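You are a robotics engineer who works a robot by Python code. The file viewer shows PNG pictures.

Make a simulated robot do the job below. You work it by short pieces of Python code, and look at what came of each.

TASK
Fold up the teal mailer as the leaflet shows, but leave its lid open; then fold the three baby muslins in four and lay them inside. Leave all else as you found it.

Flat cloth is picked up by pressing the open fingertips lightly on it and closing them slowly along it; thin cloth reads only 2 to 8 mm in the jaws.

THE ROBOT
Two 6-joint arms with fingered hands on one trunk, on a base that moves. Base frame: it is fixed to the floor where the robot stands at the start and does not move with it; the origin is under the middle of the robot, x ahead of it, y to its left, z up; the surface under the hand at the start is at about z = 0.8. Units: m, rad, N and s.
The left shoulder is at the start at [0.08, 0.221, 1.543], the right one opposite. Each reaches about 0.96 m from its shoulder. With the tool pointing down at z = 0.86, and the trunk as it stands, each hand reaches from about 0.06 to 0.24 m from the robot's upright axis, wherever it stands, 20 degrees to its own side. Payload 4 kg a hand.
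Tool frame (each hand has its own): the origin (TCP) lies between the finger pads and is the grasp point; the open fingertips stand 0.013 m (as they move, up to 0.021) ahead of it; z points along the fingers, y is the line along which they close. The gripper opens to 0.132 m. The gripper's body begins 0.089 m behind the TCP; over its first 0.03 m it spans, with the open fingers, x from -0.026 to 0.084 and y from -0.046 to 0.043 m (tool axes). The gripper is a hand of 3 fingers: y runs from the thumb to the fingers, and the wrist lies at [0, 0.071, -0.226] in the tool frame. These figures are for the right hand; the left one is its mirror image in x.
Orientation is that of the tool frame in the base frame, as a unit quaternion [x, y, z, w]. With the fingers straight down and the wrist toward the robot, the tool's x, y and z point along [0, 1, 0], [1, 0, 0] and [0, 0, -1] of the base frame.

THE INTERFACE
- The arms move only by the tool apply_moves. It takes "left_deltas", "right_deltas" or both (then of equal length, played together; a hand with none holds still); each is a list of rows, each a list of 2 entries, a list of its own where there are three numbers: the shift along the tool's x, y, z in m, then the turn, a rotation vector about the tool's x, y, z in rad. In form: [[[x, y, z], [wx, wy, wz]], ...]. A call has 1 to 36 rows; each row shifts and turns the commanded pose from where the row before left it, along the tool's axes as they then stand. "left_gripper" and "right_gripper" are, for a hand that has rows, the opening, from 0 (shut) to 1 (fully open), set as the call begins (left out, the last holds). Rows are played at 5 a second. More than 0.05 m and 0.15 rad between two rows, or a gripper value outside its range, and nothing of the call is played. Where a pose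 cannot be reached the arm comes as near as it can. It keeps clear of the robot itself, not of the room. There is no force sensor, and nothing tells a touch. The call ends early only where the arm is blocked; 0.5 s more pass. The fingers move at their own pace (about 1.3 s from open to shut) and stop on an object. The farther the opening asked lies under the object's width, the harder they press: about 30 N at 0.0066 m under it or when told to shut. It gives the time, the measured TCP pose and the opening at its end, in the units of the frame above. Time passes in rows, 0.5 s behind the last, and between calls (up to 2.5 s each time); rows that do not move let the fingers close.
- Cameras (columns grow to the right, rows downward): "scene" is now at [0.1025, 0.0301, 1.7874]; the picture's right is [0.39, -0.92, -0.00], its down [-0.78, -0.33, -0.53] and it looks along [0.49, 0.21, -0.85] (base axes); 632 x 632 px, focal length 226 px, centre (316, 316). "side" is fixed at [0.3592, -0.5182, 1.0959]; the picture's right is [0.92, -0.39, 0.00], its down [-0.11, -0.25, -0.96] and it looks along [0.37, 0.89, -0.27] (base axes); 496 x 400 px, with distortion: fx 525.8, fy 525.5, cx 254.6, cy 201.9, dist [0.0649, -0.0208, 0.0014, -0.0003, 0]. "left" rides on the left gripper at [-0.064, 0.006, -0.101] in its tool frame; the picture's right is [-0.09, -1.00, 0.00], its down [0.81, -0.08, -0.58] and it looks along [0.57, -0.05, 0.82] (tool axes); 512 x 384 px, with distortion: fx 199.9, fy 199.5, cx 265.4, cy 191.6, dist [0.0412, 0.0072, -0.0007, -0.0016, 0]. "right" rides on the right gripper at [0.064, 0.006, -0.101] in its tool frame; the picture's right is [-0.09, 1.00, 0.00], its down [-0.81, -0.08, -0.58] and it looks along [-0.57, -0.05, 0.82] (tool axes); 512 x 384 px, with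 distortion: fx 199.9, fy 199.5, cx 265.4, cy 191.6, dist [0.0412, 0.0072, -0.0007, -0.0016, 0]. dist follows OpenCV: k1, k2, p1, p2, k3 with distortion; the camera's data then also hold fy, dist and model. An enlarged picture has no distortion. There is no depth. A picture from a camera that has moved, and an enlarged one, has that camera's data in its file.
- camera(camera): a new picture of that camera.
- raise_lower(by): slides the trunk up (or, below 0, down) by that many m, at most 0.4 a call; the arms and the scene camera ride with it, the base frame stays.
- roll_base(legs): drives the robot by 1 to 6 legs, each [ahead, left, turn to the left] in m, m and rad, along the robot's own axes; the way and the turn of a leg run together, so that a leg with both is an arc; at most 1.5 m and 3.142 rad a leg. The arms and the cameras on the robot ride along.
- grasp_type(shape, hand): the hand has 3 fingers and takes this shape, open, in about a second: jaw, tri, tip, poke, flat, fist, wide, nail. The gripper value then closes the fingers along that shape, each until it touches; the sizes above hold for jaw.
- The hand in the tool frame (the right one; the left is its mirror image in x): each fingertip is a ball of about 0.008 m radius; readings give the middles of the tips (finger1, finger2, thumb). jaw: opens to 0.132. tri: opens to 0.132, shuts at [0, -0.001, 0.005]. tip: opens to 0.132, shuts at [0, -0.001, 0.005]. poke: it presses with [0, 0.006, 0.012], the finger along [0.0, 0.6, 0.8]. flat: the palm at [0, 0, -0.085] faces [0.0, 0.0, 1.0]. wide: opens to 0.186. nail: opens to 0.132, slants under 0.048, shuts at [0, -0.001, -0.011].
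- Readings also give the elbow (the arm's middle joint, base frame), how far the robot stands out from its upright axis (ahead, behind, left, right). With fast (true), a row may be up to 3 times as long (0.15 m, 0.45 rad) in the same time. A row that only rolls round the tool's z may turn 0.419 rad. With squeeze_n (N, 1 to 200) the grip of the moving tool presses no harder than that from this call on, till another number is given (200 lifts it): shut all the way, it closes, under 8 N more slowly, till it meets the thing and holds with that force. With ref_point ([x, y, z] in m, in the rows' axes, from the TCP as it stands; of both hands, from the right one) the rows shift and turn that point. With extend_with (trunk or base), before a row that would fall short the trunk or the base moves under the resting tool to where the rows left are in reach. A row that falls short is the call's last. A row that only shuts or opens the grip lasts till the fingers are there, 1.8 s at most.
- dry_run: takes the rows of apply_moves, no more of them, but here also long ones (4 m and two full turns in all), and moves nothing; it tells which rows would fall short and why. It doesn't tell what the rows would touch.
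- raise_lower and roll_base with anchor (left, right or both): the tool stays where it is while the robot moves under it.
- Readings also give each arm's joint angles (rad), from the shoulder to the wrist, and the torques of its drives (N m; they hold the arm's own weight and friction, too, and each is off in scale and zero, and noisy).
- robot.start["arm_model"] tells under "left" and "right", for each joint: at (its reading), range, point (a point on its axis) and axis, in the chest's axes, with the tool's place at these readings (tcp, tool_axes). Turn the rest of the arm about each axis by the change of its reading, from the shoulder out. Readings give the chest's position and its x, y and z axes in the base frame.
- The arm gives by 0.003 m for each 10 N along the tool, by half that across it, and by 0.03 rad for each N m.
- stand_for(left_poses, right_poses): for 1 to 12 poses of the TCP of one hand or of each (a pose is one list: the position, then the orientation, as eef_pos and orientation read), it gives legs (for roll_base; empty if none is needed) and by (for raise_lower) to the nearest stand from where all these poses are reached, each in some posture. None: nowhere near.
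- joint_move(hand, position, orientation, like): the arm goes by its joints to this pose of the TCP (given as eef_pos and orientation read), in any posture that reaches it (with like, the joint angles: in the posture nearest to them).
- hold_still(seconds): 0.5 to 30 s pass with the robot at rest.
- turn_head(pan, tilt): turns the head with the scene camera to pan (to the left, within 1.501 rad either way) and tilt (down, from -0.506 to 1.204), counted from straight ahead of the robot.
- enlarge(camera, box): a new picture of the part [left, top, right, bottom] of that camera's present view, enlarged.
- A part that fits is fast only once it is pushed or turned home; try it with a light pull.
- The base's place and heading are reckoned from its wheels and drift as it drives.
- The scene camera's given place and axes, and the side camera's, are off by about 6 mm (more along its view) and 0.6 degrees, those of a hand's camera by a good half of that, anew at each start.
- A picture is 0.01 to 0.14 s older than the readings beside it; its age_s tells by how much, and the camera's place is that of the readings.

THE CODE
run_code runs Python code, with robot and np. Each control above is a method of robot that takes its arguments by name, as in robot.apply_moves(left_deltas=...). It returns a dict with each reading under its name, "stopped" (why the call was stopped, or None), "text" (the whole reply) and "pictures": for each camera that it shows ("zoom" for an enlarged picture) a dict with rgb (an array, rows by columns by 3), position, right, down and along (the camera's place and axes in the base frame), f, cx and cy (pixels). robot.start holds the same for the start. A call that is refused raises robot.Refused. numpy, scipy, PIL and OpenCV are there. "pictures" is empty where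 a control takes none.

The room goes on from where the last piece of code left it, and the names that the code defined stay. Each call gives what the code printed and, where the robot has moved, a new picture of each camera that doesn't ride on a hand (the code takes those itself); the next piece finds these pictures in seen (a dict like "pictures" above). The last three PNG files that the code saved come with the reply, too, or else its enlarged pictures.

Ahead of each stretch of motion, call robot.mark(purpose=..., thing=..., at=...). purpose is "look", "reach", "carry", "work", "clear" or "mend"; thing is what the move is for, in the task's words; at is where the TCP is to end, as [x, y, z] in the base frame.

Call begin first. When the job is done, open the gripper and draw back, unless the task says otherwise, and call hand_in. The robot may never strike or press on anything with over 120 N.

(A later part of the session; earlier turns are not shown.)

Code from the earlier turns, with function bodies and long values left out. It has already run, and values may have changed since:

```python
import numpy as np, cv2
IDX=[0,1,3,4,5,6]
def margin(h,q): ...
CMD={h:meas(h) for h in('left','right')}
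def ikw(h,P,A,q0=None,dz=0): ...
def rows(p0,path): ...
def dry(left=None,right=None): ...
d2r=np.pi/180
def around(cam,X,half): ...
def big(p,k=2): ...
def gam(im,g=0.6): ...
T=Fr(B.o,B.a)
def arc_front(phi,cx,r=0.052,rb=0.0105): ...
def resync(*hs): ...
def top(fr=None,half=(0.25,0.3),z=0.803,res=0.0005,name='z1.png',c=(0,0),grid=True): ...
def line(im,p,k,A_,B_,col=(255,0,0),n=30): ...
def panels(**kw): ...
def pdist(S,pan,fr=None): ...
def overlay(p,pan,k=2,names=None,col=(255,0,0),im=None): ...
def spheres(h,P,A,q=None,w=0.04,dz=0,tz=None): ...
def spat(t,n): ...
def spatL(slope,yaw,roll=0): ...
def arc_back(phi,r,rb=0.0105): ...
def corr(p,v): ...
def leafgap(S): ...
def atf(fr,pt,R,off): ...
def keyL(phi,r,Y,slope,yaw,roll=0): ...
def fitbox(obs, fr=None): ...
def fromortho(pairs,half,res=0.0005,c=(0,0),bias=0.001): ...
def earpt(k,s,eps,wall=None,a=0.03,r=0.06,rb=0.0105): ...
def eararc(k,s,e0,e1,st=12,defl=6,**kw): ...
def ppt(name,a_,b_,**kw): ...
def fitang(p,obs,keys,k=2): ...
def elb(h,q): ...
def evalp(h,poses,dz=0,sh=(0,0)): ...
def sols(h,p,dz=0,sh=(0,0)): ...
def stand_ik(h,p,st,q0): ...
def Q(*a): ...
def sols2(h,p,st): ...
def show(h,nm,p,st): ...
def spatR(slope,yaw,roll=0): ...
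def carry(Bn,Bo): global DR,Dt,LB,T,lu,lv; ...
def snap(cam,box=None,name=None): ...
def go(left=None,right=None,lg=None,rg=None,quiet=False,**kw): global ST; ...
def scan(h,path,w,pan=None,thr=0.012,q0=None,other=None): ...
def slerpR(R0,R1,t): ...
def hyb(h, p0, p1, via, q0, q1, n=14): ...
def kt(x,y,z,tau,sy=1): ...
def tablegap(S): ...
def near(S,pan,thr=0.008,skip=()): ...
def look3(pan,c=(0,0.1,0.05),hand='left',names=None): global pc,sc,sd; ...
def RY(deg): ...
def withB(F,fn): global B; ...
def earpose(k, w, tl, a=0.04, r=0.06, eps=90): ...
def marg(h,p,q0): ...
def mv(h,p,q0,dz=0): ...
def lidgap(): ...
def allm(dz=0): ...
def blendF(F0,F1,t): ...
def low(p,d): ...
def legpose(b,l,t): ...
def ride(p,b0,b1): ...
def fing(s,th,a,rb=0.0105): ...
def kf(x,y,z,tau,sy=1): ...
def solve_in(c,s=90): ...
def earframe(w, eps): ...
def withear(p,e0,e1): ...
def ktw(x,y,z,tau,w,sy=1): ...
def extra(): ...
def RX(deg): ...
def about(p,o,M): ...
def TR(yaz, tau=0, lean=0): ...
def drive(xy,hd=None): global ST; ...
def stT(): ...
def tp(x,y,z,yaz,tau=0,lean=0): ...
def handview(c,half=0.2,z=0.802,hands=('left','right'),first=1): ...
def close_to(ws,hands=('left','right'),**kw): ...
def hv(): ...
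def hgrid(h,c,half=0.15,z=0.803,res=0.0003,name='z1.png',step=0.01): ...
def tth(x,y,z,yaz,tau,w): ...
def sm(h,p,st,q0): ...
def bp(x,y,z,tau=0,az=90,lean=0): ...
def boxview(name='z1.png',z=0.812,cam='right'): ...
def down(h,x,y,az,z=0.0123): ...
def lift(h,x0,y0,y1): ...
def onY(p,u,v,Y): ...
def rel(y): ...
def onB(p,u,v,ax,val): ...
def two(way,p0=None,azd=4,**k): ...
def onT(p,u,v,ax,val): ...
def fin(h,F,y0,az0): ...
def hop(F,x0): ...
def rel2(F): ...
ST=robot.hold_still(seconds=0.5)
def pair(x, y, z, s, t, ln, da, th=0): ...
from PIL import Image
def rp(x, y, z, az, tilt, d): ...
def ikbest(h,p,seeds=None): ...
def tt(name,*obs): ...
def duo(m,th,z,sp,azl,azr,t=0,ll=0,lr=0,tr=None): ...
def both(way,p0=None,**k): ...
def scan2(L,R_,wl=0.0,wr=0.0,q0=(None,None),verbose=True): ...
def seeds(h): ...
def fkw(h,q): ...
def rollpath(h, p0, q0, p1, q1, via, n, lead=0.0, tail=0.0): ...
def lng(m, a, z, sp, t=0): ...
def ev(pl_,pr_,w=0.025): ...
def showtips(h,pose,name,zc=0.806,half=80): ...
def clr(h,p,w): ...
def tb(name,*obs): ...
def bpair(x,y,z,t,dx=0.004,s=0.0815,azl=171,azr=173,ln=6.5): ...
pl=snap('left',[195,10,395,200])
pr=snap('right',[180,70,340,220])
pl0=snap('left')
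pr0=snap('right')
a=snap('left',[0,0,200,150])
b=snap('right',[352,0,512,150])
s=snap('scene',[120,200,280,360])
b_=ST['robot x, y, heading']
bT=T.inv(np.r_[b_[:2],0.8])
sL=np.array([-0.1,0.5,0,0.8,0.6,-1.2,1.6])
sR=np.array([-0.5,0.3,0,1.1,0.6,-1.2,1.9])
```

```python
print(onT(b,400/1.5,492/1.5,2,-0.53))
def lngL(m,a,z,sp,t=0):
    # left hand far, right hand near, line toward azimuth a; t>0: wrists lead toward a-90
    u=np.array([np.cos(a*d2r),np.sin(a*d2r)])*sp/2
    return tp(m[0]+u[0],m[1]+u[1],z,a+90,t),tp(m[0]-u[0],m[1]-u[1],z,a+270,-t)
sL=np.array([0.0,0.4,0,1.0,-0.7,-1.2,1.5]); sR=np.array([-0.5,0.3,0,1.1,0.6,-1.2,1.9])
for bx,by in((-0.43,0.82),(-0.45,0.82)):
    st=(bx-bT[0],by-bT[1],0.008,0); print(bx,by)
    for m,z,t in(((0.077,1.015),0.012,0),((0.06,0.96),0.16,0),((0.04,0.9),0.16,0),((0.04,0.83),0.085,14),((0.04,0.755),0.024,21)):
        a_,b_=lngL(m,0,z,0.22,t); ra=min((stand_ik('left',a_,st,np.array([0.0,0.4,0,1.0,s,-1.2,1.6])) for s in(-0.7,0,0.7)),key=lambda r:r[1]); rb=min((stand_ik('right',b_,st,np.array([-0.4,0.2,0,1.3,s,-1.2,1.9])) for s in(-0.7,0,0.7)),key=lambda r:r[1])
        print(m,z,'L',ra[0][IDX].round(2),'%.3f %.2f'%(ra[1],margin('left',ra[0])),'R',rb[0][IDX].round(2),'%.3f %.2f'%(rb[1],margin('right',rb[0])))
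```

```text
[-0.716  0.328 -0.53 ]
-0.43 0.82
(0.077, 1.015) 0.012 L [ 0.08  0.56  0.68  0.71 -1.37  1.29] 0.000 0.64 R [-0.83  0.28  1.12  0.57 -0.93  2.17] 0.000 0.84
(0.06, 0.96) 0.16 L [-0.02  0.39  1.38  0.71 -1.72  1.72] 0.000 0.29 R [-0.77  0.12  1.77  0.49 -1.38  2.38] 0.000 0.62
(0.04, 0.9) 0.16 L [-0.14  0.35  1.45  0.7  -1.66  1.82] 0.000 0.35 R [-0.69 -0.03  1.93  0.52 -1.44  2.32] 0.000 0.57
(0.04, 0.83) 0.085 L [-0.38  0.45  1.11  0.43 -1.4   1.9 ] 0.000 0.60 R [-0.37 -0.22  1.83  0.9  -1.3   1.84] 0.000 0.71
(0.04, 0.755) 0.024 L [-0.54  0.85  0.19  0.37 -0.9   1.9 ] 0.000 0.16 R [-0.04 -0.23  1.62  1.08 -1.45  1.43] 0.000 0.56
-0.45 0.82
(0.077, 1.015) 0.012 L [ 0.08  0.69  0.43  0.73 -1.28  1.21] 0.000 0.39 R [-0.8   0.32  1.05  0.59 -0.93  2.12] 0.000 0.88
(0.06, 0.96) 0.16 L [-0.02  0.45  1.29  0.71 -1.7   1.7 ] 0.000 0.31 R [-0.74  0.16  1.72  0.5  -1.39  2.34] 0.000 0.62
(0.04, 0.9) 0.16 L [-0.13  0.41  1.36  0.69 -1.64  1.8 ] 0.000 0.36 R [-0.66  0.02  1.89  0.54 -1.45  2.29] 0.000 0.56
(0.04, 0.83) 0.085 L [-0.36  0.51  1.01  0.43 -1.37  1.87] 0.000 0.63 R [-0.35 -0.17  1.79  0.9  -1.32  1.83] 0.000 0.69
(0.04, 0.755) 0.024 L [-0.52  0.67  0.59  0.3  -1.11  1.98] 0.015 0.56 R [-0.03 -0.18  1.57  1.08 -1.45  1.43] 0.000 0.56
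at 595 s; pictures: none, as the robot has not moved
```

```python
def drive2(pts):
    global ST
    x,y,h=ST['robot x, y, heading']; p=np.array([x,y]); legs=[]
    for q in pts:
        s=T.p(q[0],q[1],0)[:2]; d=s-p; legs.append([float(d[0]*np.cos(h)+d[1]*np.sin(h)),float(-d[0]*np.sin(h)+d[1]*np.cos(h)),0.0]); p=s
    ST=robot.roll_base(legs=legs); resync()
    b=ST['robot x, y, heading']; print('legs',np.round(legs,3).tolist(),'stopped',ST['stopped'],'base T',T.inv(np.r_[b[:2],0.8]).round(3),round(b[2]-T.a,3),'t',ST['t'])
robot.mark(purpose='reach',thing='pink muslin',at=T.p(0.187,1.015,0.06).tolist())
drive2([(-0.575,0.46),(-0.435,0.845)]); stT()
p=top(T,half=(0.2,0.2),c=(0.08,1.015),res=0.0005,name='z1.png')
s=snap('scene'); Image.fromarray(big(s,1.5)).save('z2.png')
```

```text
legs [[0.034, 0.364, 0.0], [0.138, 0.386, 0.0]] stopped None base T [-0.434  0.843  0.   ] -0.009 t 599.9
l tcp [-0.005   0.7593  0.1705] off mm [-1.  0.  1.] rot [0. 0. 0.] w 0.0316 tips [[-0.026, 0.7749, 0.1636], [-0.0302, 0.752, 0.1657], [0.0197, 0.7542, 0.1673]]
   q [-0.763, 0.026, 0.0, 1.904, -0.332, -1.264, -2.538] tq [0.0, 10.98, 0.1, 7.04, -0.21, 0.57, -0.29]
r tcp [-0.0087  0.6598  0.1702] off mm [-1.  0.  1.] rot [0. 0. 0.] w 0.0319 tips [[-0.0339, 0.6521, 0.1632], [-0.0303, 0.6756, 0.165], [0.0158, 0.6568, 0.1671]]
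   q [-0.136, -0.276, 0.0, 2.197, -0.133, -1.194, -2.824] tq [-0.36, 5.77, -1.34, 6.64, -0.03, 0.61, -0.09]
t 599.9 stopped None
at 600 s; pictures: scene, side, z1.png, z2.png
```

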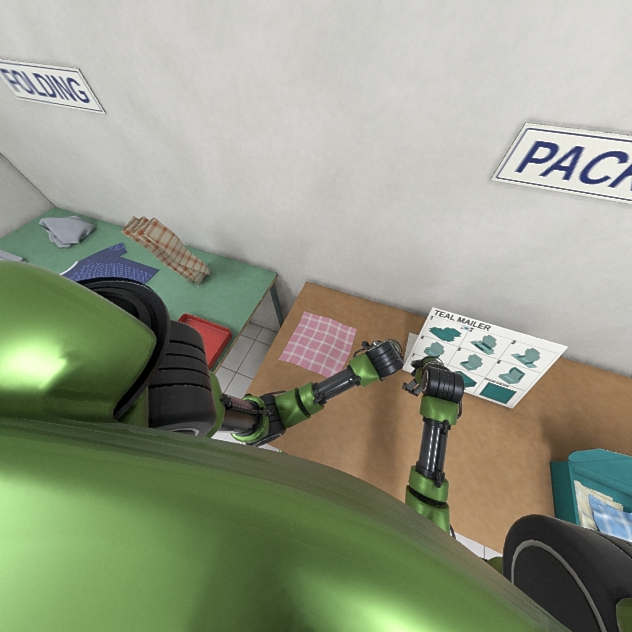

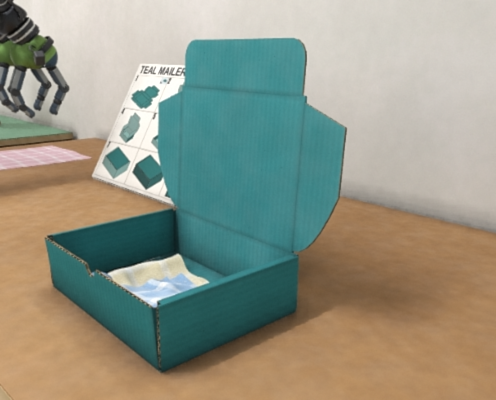

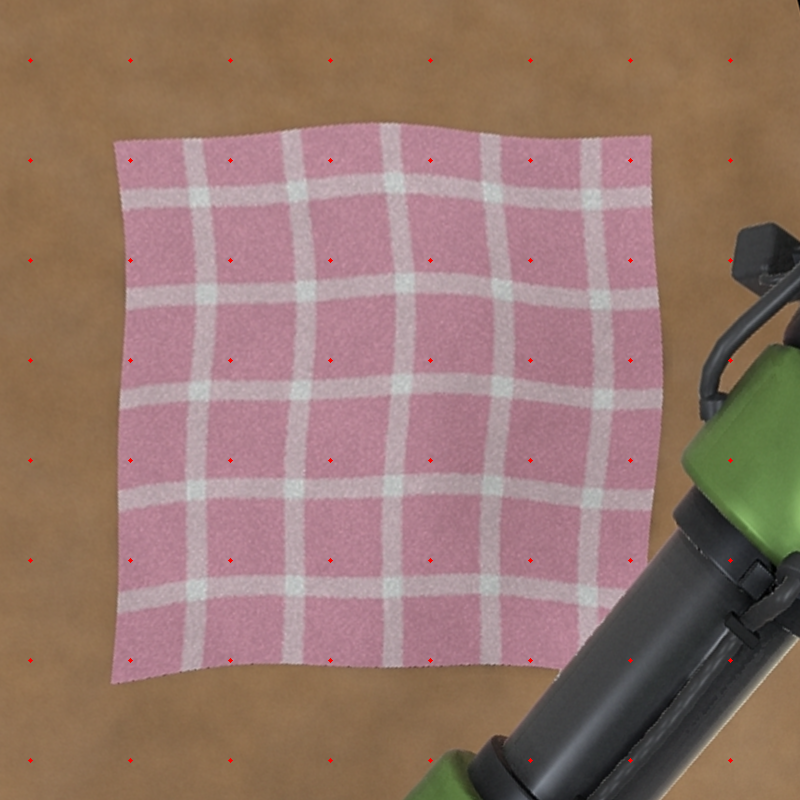

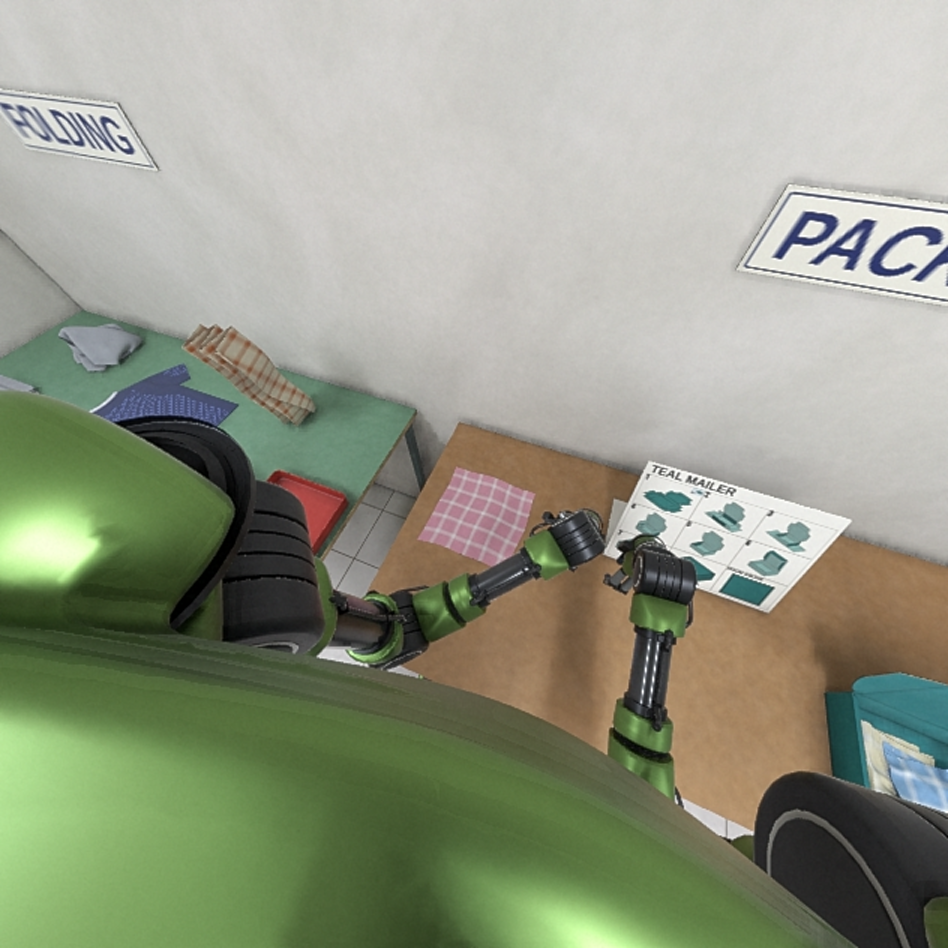

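```python
pL=tp(0.187,1.028,0.065,90,1.4); pR=tp(-0.033,1.028,0.065,270,1.4)
qL1,e1=ikw('left',*pL,np.array([0.08,0.5,0,0.9,0.7,-1.4,1.4])); qR1,e2=ikw('right',*pR,np.array([-0.83,0.28,0,1.3,0.57,-1.0,2.2])); print(qL1.round(2),qR1.round(2),e1,e2)
qL0=np.array(ST['left_joint angles']); qR0=np.array(ST['right_joint angles'])
n=24
L=rollpath('left',CMD['left'],qL0,pL,qL1,[(0.06,(0.0,0.785,0.17)),(0.25,(0.05,0.93,0.165)),(0.55,(0.14,1.06,0.14)),(0.8,(0.18,1.05,0.105))],n,lead=0.04,tail=0.08)
R_=rollpath('right',CMD['right'],qR0,pR,qR1,[(0.15,(-0.015,0.665,0.168)),(0.45,(-0.005,0.76,0.155)),(0.75,(-0.02,0.92,0.125)),(0.93,(-0.032,1.015,0.078))],n,lead=0.04,tail=0.03)
ql,qr=scan2(L,R_,0.035,0.035)
for h,pa in(('left',L),('right',R_)):
    r=np.array(rows(CMD[h],pa)); print(h,np.linalg.norm(r[:,0],axis=1).max().round(3),np.linalg.norm(r[:,1],axis=1).max().round(3),'tilt',[int(np.degrees(np.arccos(-A[2,2]))) for _,A in pa])
print('leaf',min(leafgap(spheres('right',*p,q,0.035)) for p,q in zip(R_,qr)))
dry(L,R_)
```

```text
[ 0.07  0.49  0.    0.95  0.68 -1.51  1.44] [-0.82  0.26  0.    1.3   0.5  -1.1   2.26] 7.1777981077645744e-06 7.948344976760708e-09
left rows 24 err 0.0000 margin 0.28 jump 0.34 q end [ 0.07  0.49  0.95  0.68 -1.51  1.44]
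22 [0.291 1.046 0.074]    other 0.023
23 [0.291 1.04  0.064]    other 0.018
right rows 24 err 0.0000 margin 0.19 jump 0.43 q end [-0.82  0.26  1.3   0.5  -1.1   2.26]
 mL [0.43, 0.47, 0.5, 0.54, 0.6, 0.65, 0.62, 0.58, 0.54, 0.5, 0.45, 0.41, 0.37, 0.33, 0.3, 0.28, 0.28, 0.29, 0.31, 0.34, 0.38, 0.43, 0.46, 0.49]
 mR [0.19, 0.24, 0.31, 0.39, 0.41, 0.44, 0.48, 0.51, 0.54, 0.57, 0.58, 0.59, 0.58, 0.58, 0.58, 0.6, 0.64, 0.69, 0.77, 0.82, 0.84, 0.85, 0.76, 0.74]
 span [0.116, 0.137, 0.168, 0.204, 0.235, 0.255, 0.269, 0.282, 0.292, 0.3, 0.306, 0.305, 0.295, 0.28, 0.265, 0.253, 0.243, 0.235, 0.229, 0.224, 0.221, 0.221, 0.221, 0.22]
left 0.038 0.304 tilt [5, 10, 15, 22, 29, 36, 43, 49, 54, 57, 59, 59, 56, 52, 47, 40, 33, 26, 19, 12, 6, 1, 1, 1]
right 0.028 0.279 tilt [5, 11, 18, 25, 33, 42, 50, 58, 65, 71, 74, 75, 74, 70, 64, 57, 48, 40, 31, 22, 15, 7, 2, 1]
leaf 0.14583590737001387
every row is in reach
left fingertips at the last pose, as now bent (base frame): [[0.445, 1.192, 0.86], [0.423, 1.184, 0.86], [0.451, 1.142, 0.86]]
right fingertips at the last pose, as now bent (base frame): [[0.256, 1.07, 0.86], [0.233, 1.062, 0.86], [0.227, 1.112, 0.86]]
at 600 s; pictures: scene, side
```

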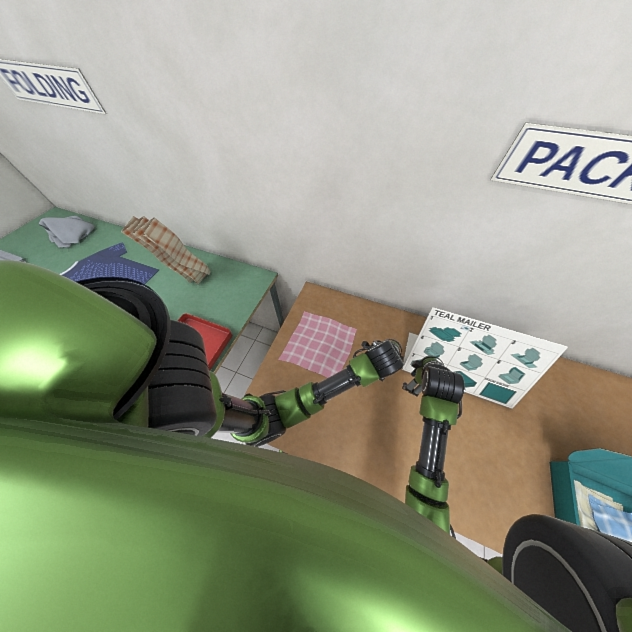

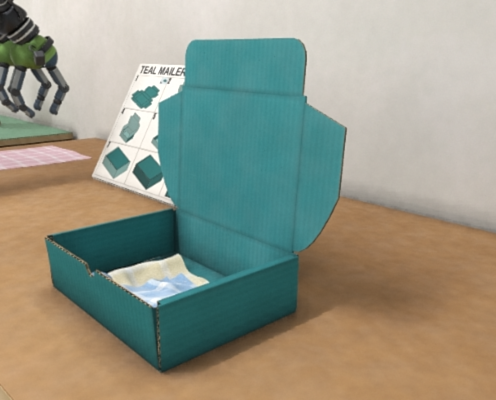

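```python
robot.mark(purpose='reach',thing='pink muslin',at=pL[0].tolist())
go(L,R_,lg=0.035/0.132,rg=0.035/0.132,quiet=True,fast=True); stT()
pl=hgrid('left',(0.15,1.02),half=0.16,z=0.803,res=0.0004,name='z1.png'); pr=hgrid('right',(0.0,1.02),half=0.16,z=0.803,res=0.0004,name='z2.png')
Image.fromarray(np.vstack([big(pl,1.5),big(pr,1.5)])).save('z3.png')
```

```text
l tcp [0.1875 1.0291 0.0641] off mm [-0.5  1.1  0.1] rot [-0.006  0.003 -0.002] w 0.035 tips [[0.2001, 1.0555, 0.0594], [0.176, 1.0543, 0.0598], [0.187, 1.0022, 0.06]]
   q [0.068, 0.466, 0.0, 1.005, 0.677, -1.532, 1.461] tq [-1.19, 18.6, 0.03, 7.19, 0.5, -0.13, -0.15]
r tcp [-0.0319  1.0297  0.0646] off mm [0.1 1.7 0.6] rot [-0.004  0.001 -0.002] w 0.035 tips [[-0.0202, 1.0033, 0.0603], [-0.0439, 1.0052, 0.0602], [-0.0323, 1.0569, 0.0603]]
   q [-0.826, 0.246, 0.0, 1.333, 0.494, -1.107, 2.272] tq [-0.73, 15.01, -1.29, 7.36, 0.29, 0.31, -0.08]
t 606.1 stopped None
at 606 s; pictures: scene, side, z1.png, z2.png, z3.png
```

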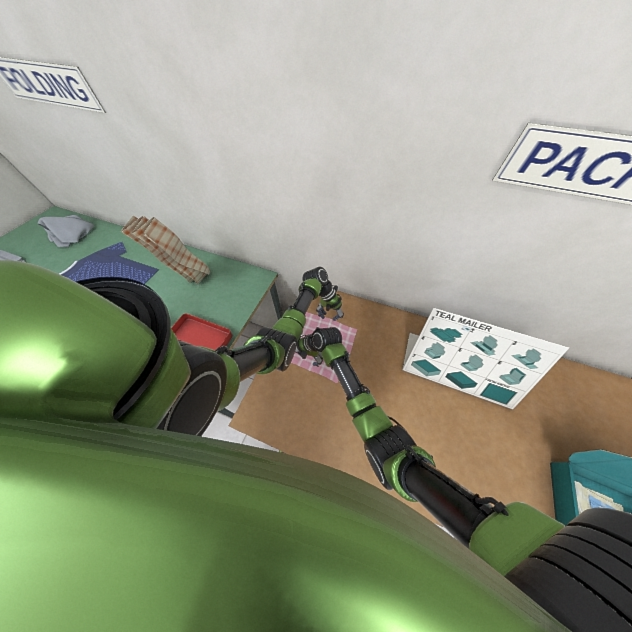

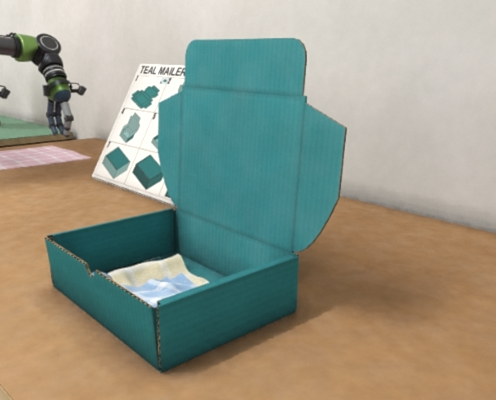

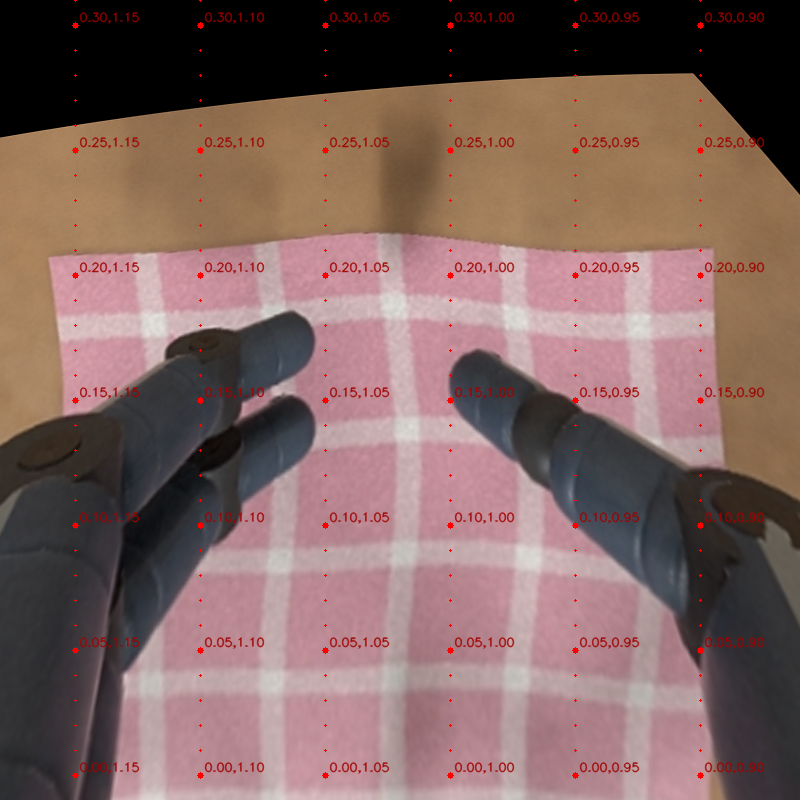

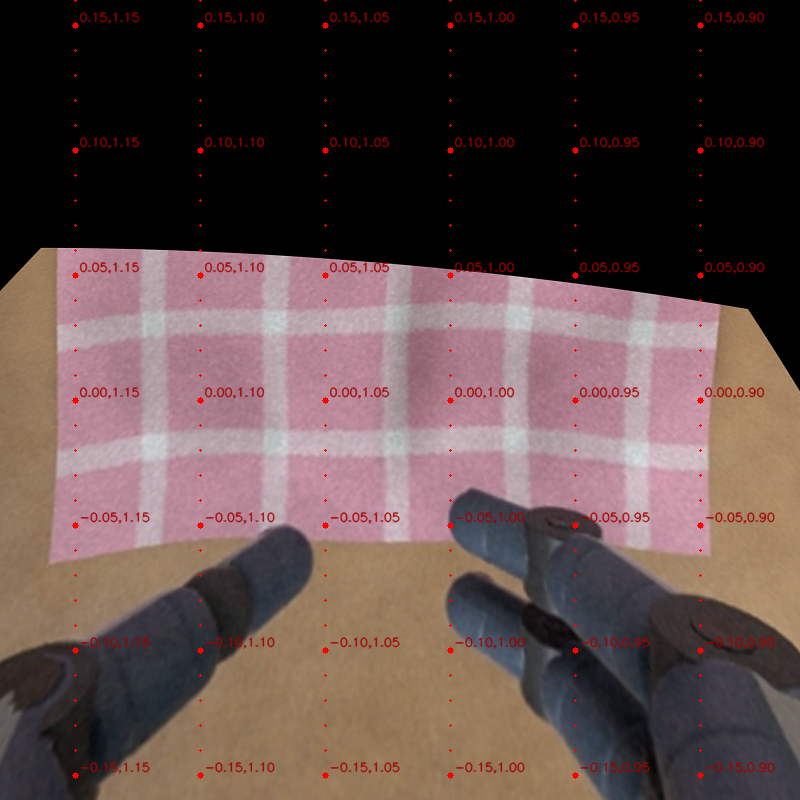

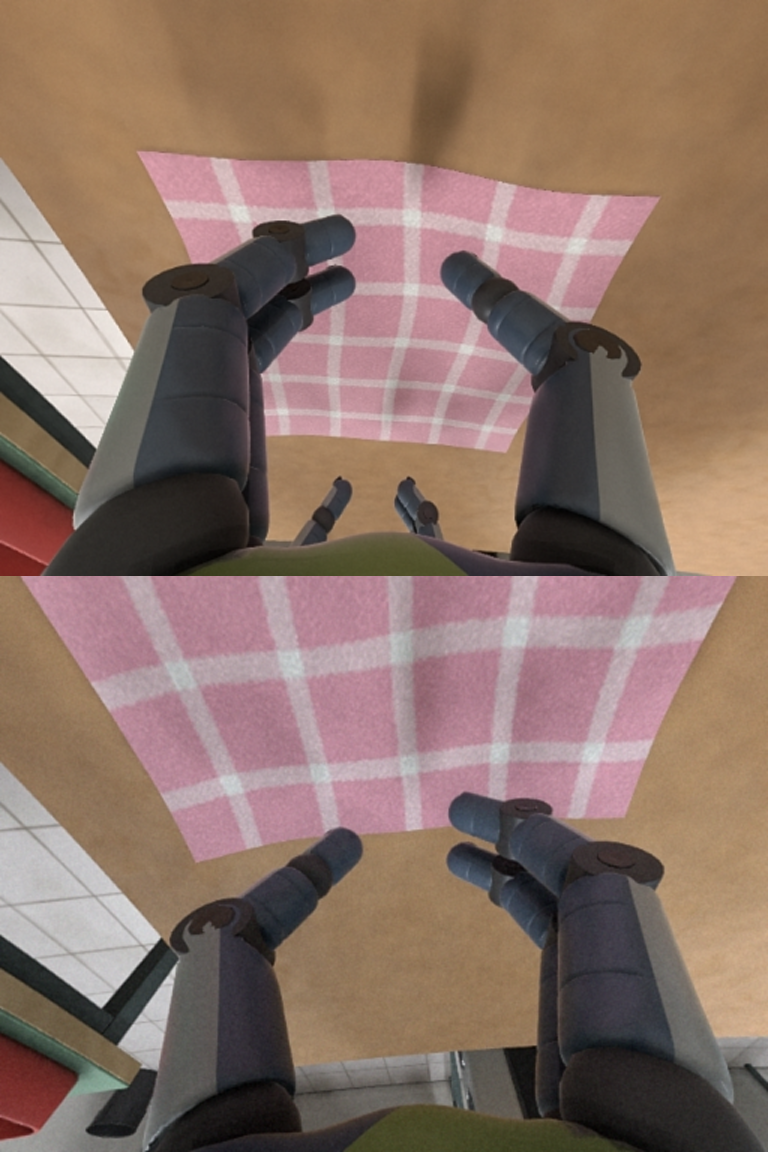

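```python
eL=tp(0.189,1.0295,0.0125,90,1.4); eR=tp(-0.031,1.030,0.0125,270,1.3)
L,R_=both([(eL,eR)],ds=0.018); ql,qr=scan2(L,R_,0.028,0.028,verbose=False)
txt=robot.dry_run(left_deltas=rows(CMD['left'],L),right_deltas=rows(CMD['right'],R_))['text']; print(txt[:60])
assert txt.startswith('every row')
robot.mark(purpose='reach',thing='pink muslin',at=eL[0].tolist())
go(L,R_,lg=0.028/0.132,rg=0.028/0.132,quiet=True); stT()
go([eL]*7,[eR]*7,lg=0,rg=0,squeeze_n=30,quiet=True); stT(); hv()
```

```text
left rows 4 err 0.0000 margin 0.51 jump 0.11 q end [ 0.07  0.57  0.66  0.69 -1.35  1.31]
0 [0.292 1.04  0.055]    other 0.021
1 [0.292 1.041 0.038]    other 0.027
2 [0.293 1.041 0.02 ]  table:6(#0)   
3 [0.293 1.041 0.011]  table:-3(#0)   
right rows 4 err 0.0000 margin 0.76 jump 0.07 q end [-0.82  0.29  1.11  0.56 -0.95  2.16]
2 [0.073 1.035 0.02 ]  table:6(#0)   
3 [0.074 1.036 0.011]  table:-3(#0)   
every row is in reach
left fingertips at the last pose, as n
l tcp [0.1903 1.0302 0.0149] off mm [0.3 0.7 3.4] rot [-0.006 -0.001 -0.002] w 0.0276 tips [[0.202, 1.0512, 0.0105], [0.1783, 1.0524, 0.0099], [0.1904, 1.0087, 0.0112]]
   q [0.072, 0.55, 0.0, 0.71, 0.696, -1.37, 1.321] tq [-0.64, 16.02, 0.12, 4.12, 0.12, 0.14, -0.3]
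r tcp [-0.0296  1.0319  0.0151] off mm [0.4 1.9 3.6] rot [ 0.002 -0.002 -0.002] w 0.0267 tips [[-0.0178, 1.0101, 0.0114], [-0.042, 1.0102, 0.011], [-0.0296, 1.0531, 0.0112]]
   q [-0.824, 0.284, 0.0, 1.131, 0.548, -0.96, 2.171] tq [-0.38, 12.25, -1.39, 4.12, 0.02, 0.08, -0.19]
t 607.5 stopped None
l tcp [0.1906 1.0308 0.0156] off mm [0.6 1.3 4.1] rot [-0.006  0.001 -0.002] w 0.0 tips [[0.2022, 1.0349, 0.0098], [0.1784, 1.0349, 0.0088], [0.1907, 1.0236, 0.0109]]
   q [0.072, 0.55, 0.0, 0.716, 0.695, -1.374, 1.326] tq [-0.53, 15.54, 0.15, 4.24, -0.18, 0.48, -0.44]
r tcp [-0.0286  1.0321  0.0147] off mm [1.4 2.1 3.2] rot [-0.    -0.004 -0.004] w 0.0 tips [[-0.0161, 1.029, 0.0103], [-0.0408, 1.0297, 0.0104], [-0.0286, 1.0386, 0.0112]]
   q [-0.822, 0.286, 0.0, 1.127, 0.546, -0.958, 2.171] tq [-1.92, 11.22, -1.33, 4.71, 0.29, -0.14, 0.11]
t 609.6 stopped None
at 610 s; pictures: scene, side, z1.png, z2.png
```

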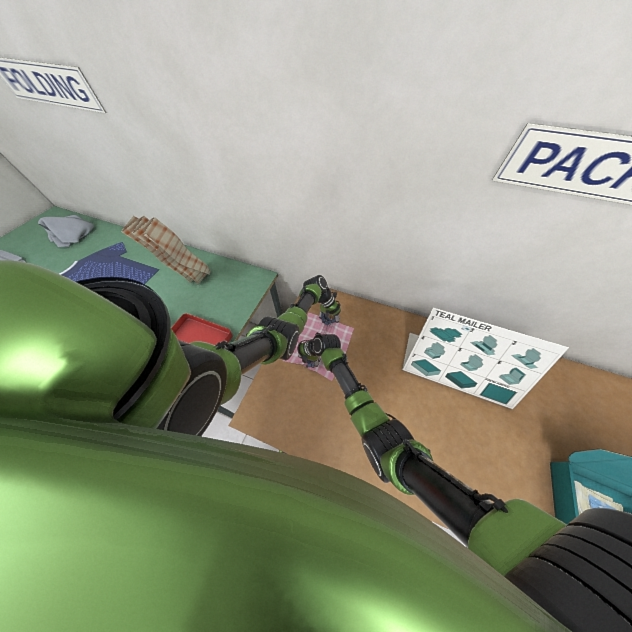

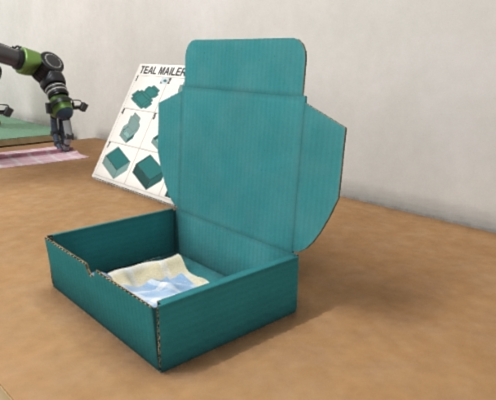

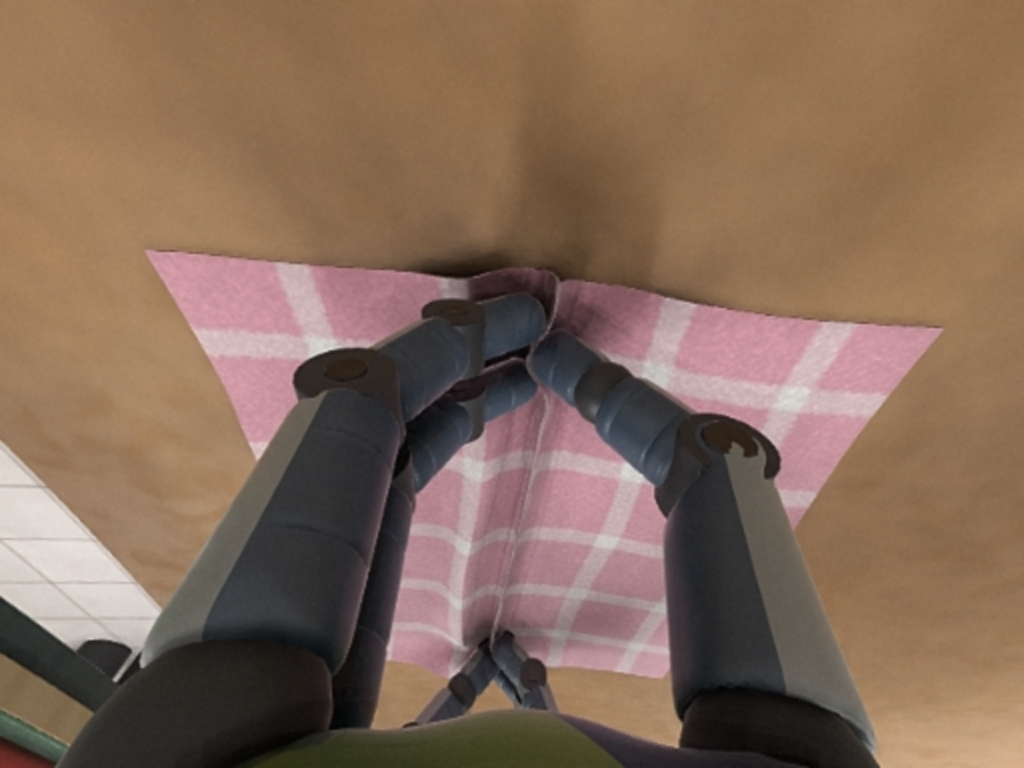

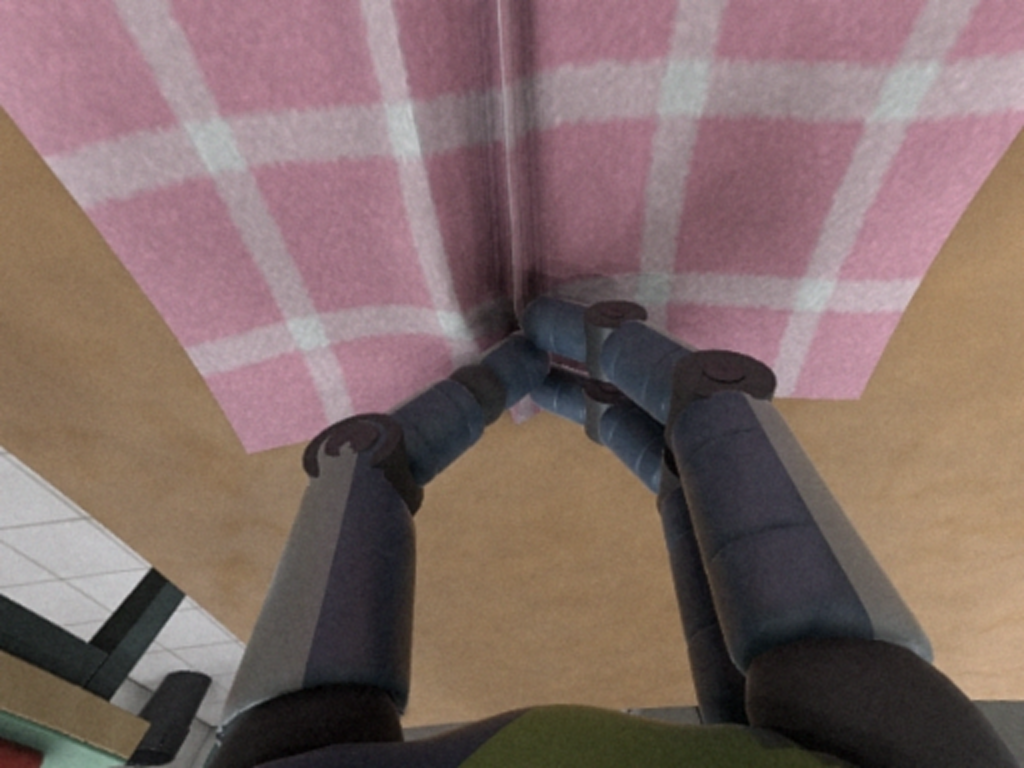

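```python
pl=snap('left'); pr=snap('right')
print([onT(pl,u/2,v/2,2,0.003).tolist() for u,v in((146,250),(942,328))],[onT(pr,u/2,v/2,2,0.003).tolist() for u,v in((248,453),(860,399))])
m0=np.array([0.005,0.925])
up=[lngL((0.078,1.028),0,0.05,0.219,0),lngL((0.06,1.0),0,0.135,0.219,0),lngL(m0,0,0.16,0.219,3)]
L,R_=both(up,ds=0.03); ql,qr=scan2(L,R_)
txt=robot.dry_run(left_deltas=rows(CMD['left'],L),right_deltas=rows(CMD['right'],R_))['text']; print(txt[:60]); assert txt.startswith('every row')
robot.mark(purpose='work',thing='pink muslin',at=up[-1][0][0].tolist())
go(L,R_,quiet=True); stT()
Image.fromarray(np.hstack([big(snap('left',[150,60,400,248]),1.5),big(snap('right',[130,0,430,225]),1.5)])).save('z1.png')
ps=snap('side',[0,60,110,170]); Image.fromarray(big({'rgb':gam(ps['rgb'],0.8)},2)).save('z3.png')
pb=snap('scene',around('scene',T.p(0.0,0.925,0.09),40)); Image.fromarray(big({'rgb':gam(pb['rgb'],0.8)},1.5)).save('z2.png')
```

```text
[[0.209, 1.138, 0.003], [0.208, 0.909, 0.003]] [[-0.062, 1.141, 0.003], [-0.062, 0.919, 0.003]]
left rows 9 err 0.0000 margin 0.31 jump 0.17 q end [-0.16  0.27  1.57  0.64 -1.69  1.87]
0 [0.293 1.041 0.025]  table:12(#0)   
2 [0.286 1.03  0.079]    other 0.026
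3 [0.281 1.021 0.104]    other 0.025
4 [0.273 1.009 0.127]    other 0.026
5 [0.26  0.99  0.141]    other 0.026
6 [0.245 0.968 0.148]    other 0.028
right rows 9 err 0.0000 margin 0.57 jump 0.13 q end [-0.72 -0.09  1.99  0.55 -1.38  2.33]
0 [0.073 1.035 0.025]  table:12(#0)   
 mL [0.61, 0.52, 0.45, 0.39, 0.34, 0.32, 0.32, 0.31, 0.31]
 mR [0.83, 0.78, 0.74, 0.7, 0.67, 0.66, 0.65, 0.62, 0.57]
 span [0.22, 0.219, 0.219, 0.219, 0.219, 0.219, 0.219, 0.219, 0.219]
every row is in reach
left fingertips at the last pose, as n
l tcp [0.1144 0.9258 0.1596] off mm [-1.1  0.8  0.6] rot [-0.005  0.002 -0.006] w 0.0 tips [[0.1263, 0.9286, 0.1545], [0.1018, 0.9293, 0.1546], [0.1139, 0.9203, 0.1567]]
   q [-0.155, 0.26, 0.0, 1.597, 0.648, -1.703, 1.869] tq [-0.09, 16.69, 0.14, 7.75, 0.32, 0.87, -0.47]
r tcp [-0.1031  0.9261  0.1601] off mm [0.4 1.1 1.1] rot [ 0.002 -0.002 -0.002] w 0.0 tips [[-0.0906, 0.9234, 0.1555], [-0.1153, 0.924, 0.1557], [-0.1028, 0.9312, 0.1577]]
   q [-0.733, -0.101, 0.0, 2.009, 0.545, -1.381, 2.337] tq [-1.75, 7.06, -1.39, 6.98, 0.93, -0.24, 0.29]
t 612.4 stopped None
at 614 s; pictures: scene, side, z1.png, z3.png, z2.png
```

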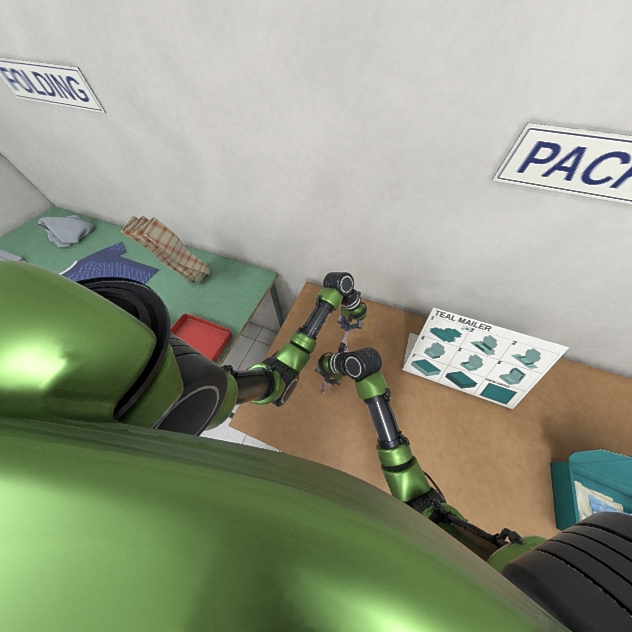

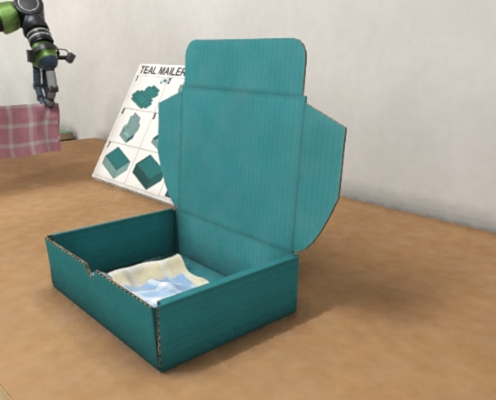

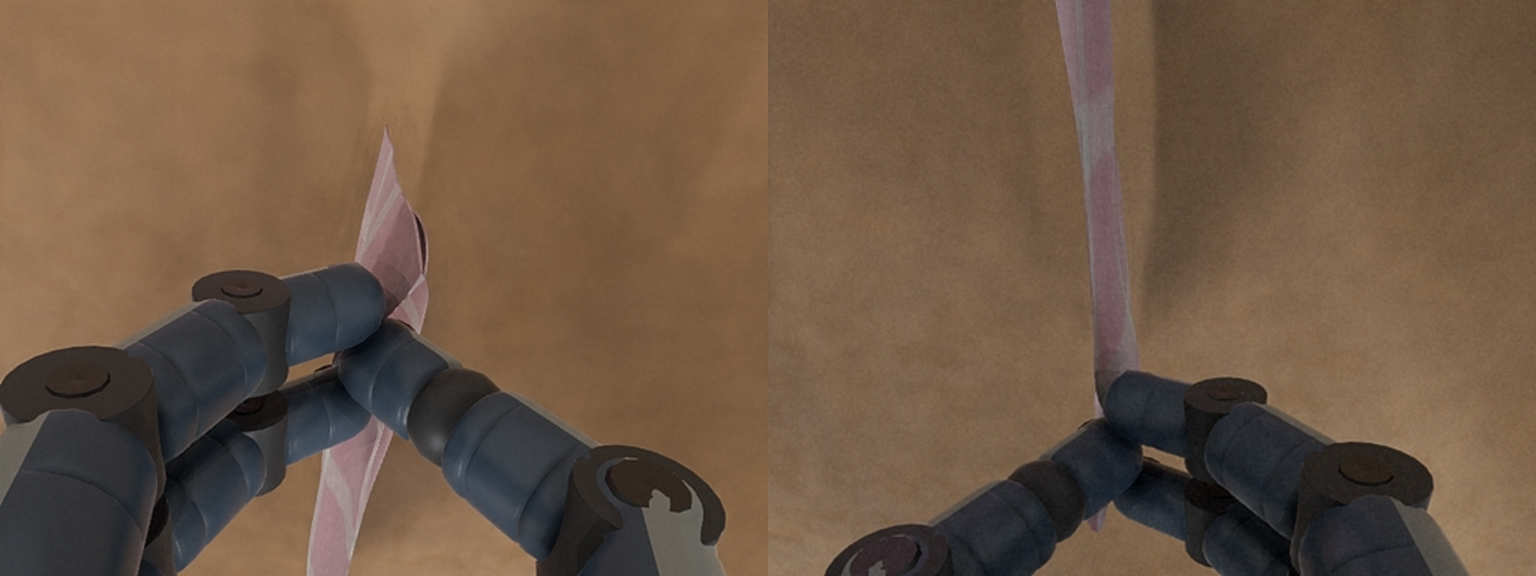

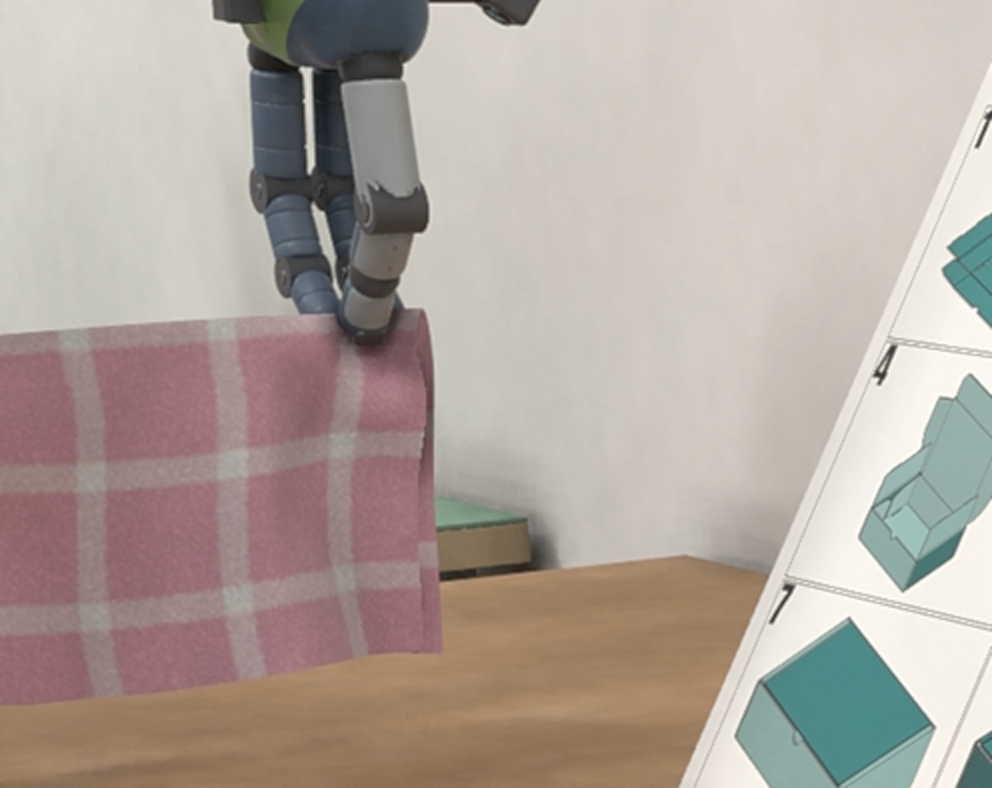

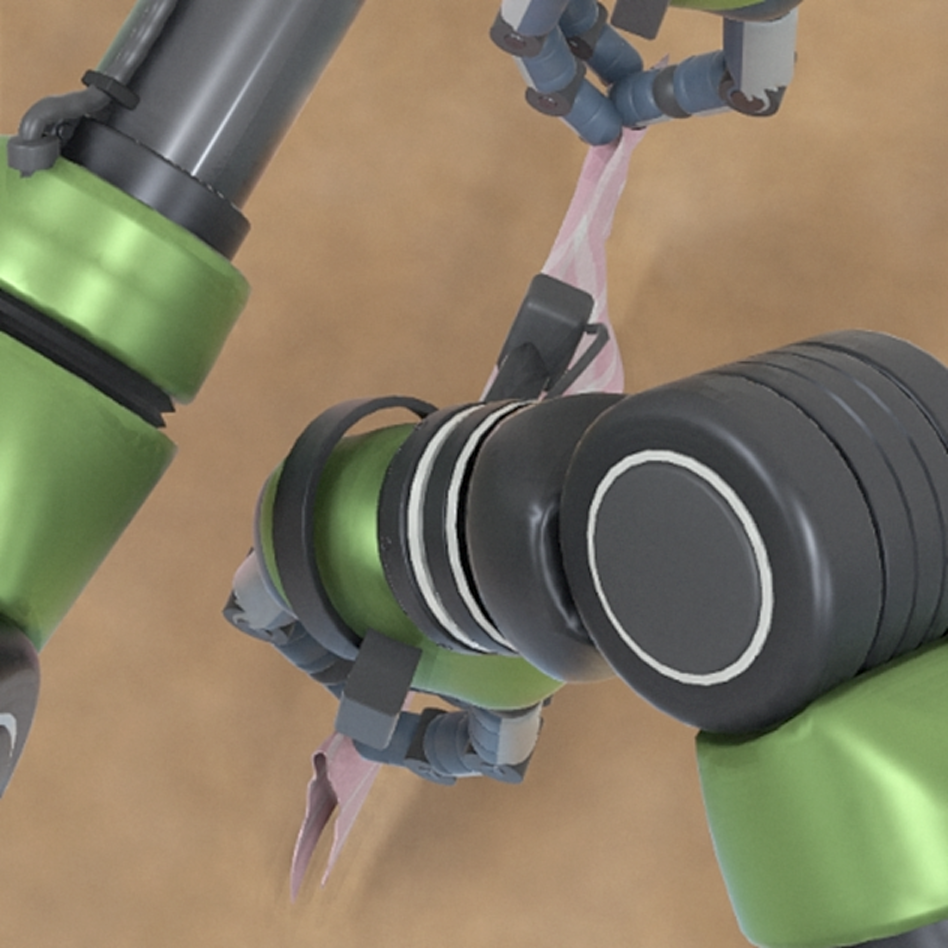

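```python
dl=np.array([0,-1.0])
prof=[(0.008,0.142,8),(0.036,0.112,10),(0.066,0.089,14),(0.098,0.062,18),(0.126,0.038,21),(0.143,0.024,21)]
way=[lngL(m0+s*dl,0,z,0.219,t) for s,z,t in prof]
L,R_=both(way,ds=0.022,blend=0.015); ql,qr=scan2(L,R_)
txt=robot.dry_run(left_deltas=rows(CMD['left'],L),right_deltas=rows(CMD['right'],R_))['text']; print(txt[:60]); assert txt.startswith('every row')
robot.mark(purpose='work',thing='pink muslin',at=way[-1][0][0].tolist())
go(L,R_,quiet=True); stT(); hv()
p=top(T,half=(0.17,0.12),c=(0.0,0.84),res=0.0003,name='z3.png')
```

```text
left rows 11 err 0.0000 margin 0.33 jump 0.13 q end [-0.55  0.58  0.72  0.31 -1.13  2.02]
10 [0.226 0.792 0.023]  table:7(#0)   
right rows 11 err 0.0000 margin 0.58 jump 0.10 q end [-0.07 -0.29  1.67  1.08 -1.43  1.43]
10 [0.007 0.786 0.023]  table:7(#10)   
 mL [0.33, 0.38, 0.43, 0.48, 0.53, 0.58, 0.63, 0.69, 0.75, 0.76, 0.68]
 mR [0.58, 0.6, 0.62, 0.64, 0.66, 0.7, 0.71, 0.68, 0.64, 0.6, 0.58]
 span [0.219, 0.219, 0.219, 0.219, 0.219, 0.219, 0.219, 0.219, 0.219, 0.219, 0.219]
every row is in reach
left fingertips at the last pose, as n
l tcp [0.1141 0.7812 0.0239] off mm [-1.4 -0.8  0.9] rot [-0.001 -0.002 -0.005] w 0.0 tips [[0.126, 0.7854, 0.02], [0.1015, 0.786, 0.0201], [0.1137, 0.7768, 0.0194]]
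   q [-0.557, 0.55, 0.0, 0.77, 0.307, -1.154, 2.03] tq [0.32, 21.24, -0.13, 7.57, -0.27, 0.85, -0.5]
r tcp [-0.1028  0.7816  0.0248] off mm [ 0.7 -0.4  1.8] rot [ 0.    -0.004 -0.003] w 0.0 tips [[-0.0903, 0.7804, 0.0196], [-0.115, 0.7809, 0.0199], [-0.1025, 0.7871, 0.024]]
   q [-0.066, -0.307, 0.0, 1.686, 1.08, -1.422, 1.428] tq [-1.13, 0.5, -1.21, 5.32, 0.63, -0.95, 0.29]
t 616.4 stopped None
at 616 s; pictures: scene, side, z1.png, z2.png, z3.png
```

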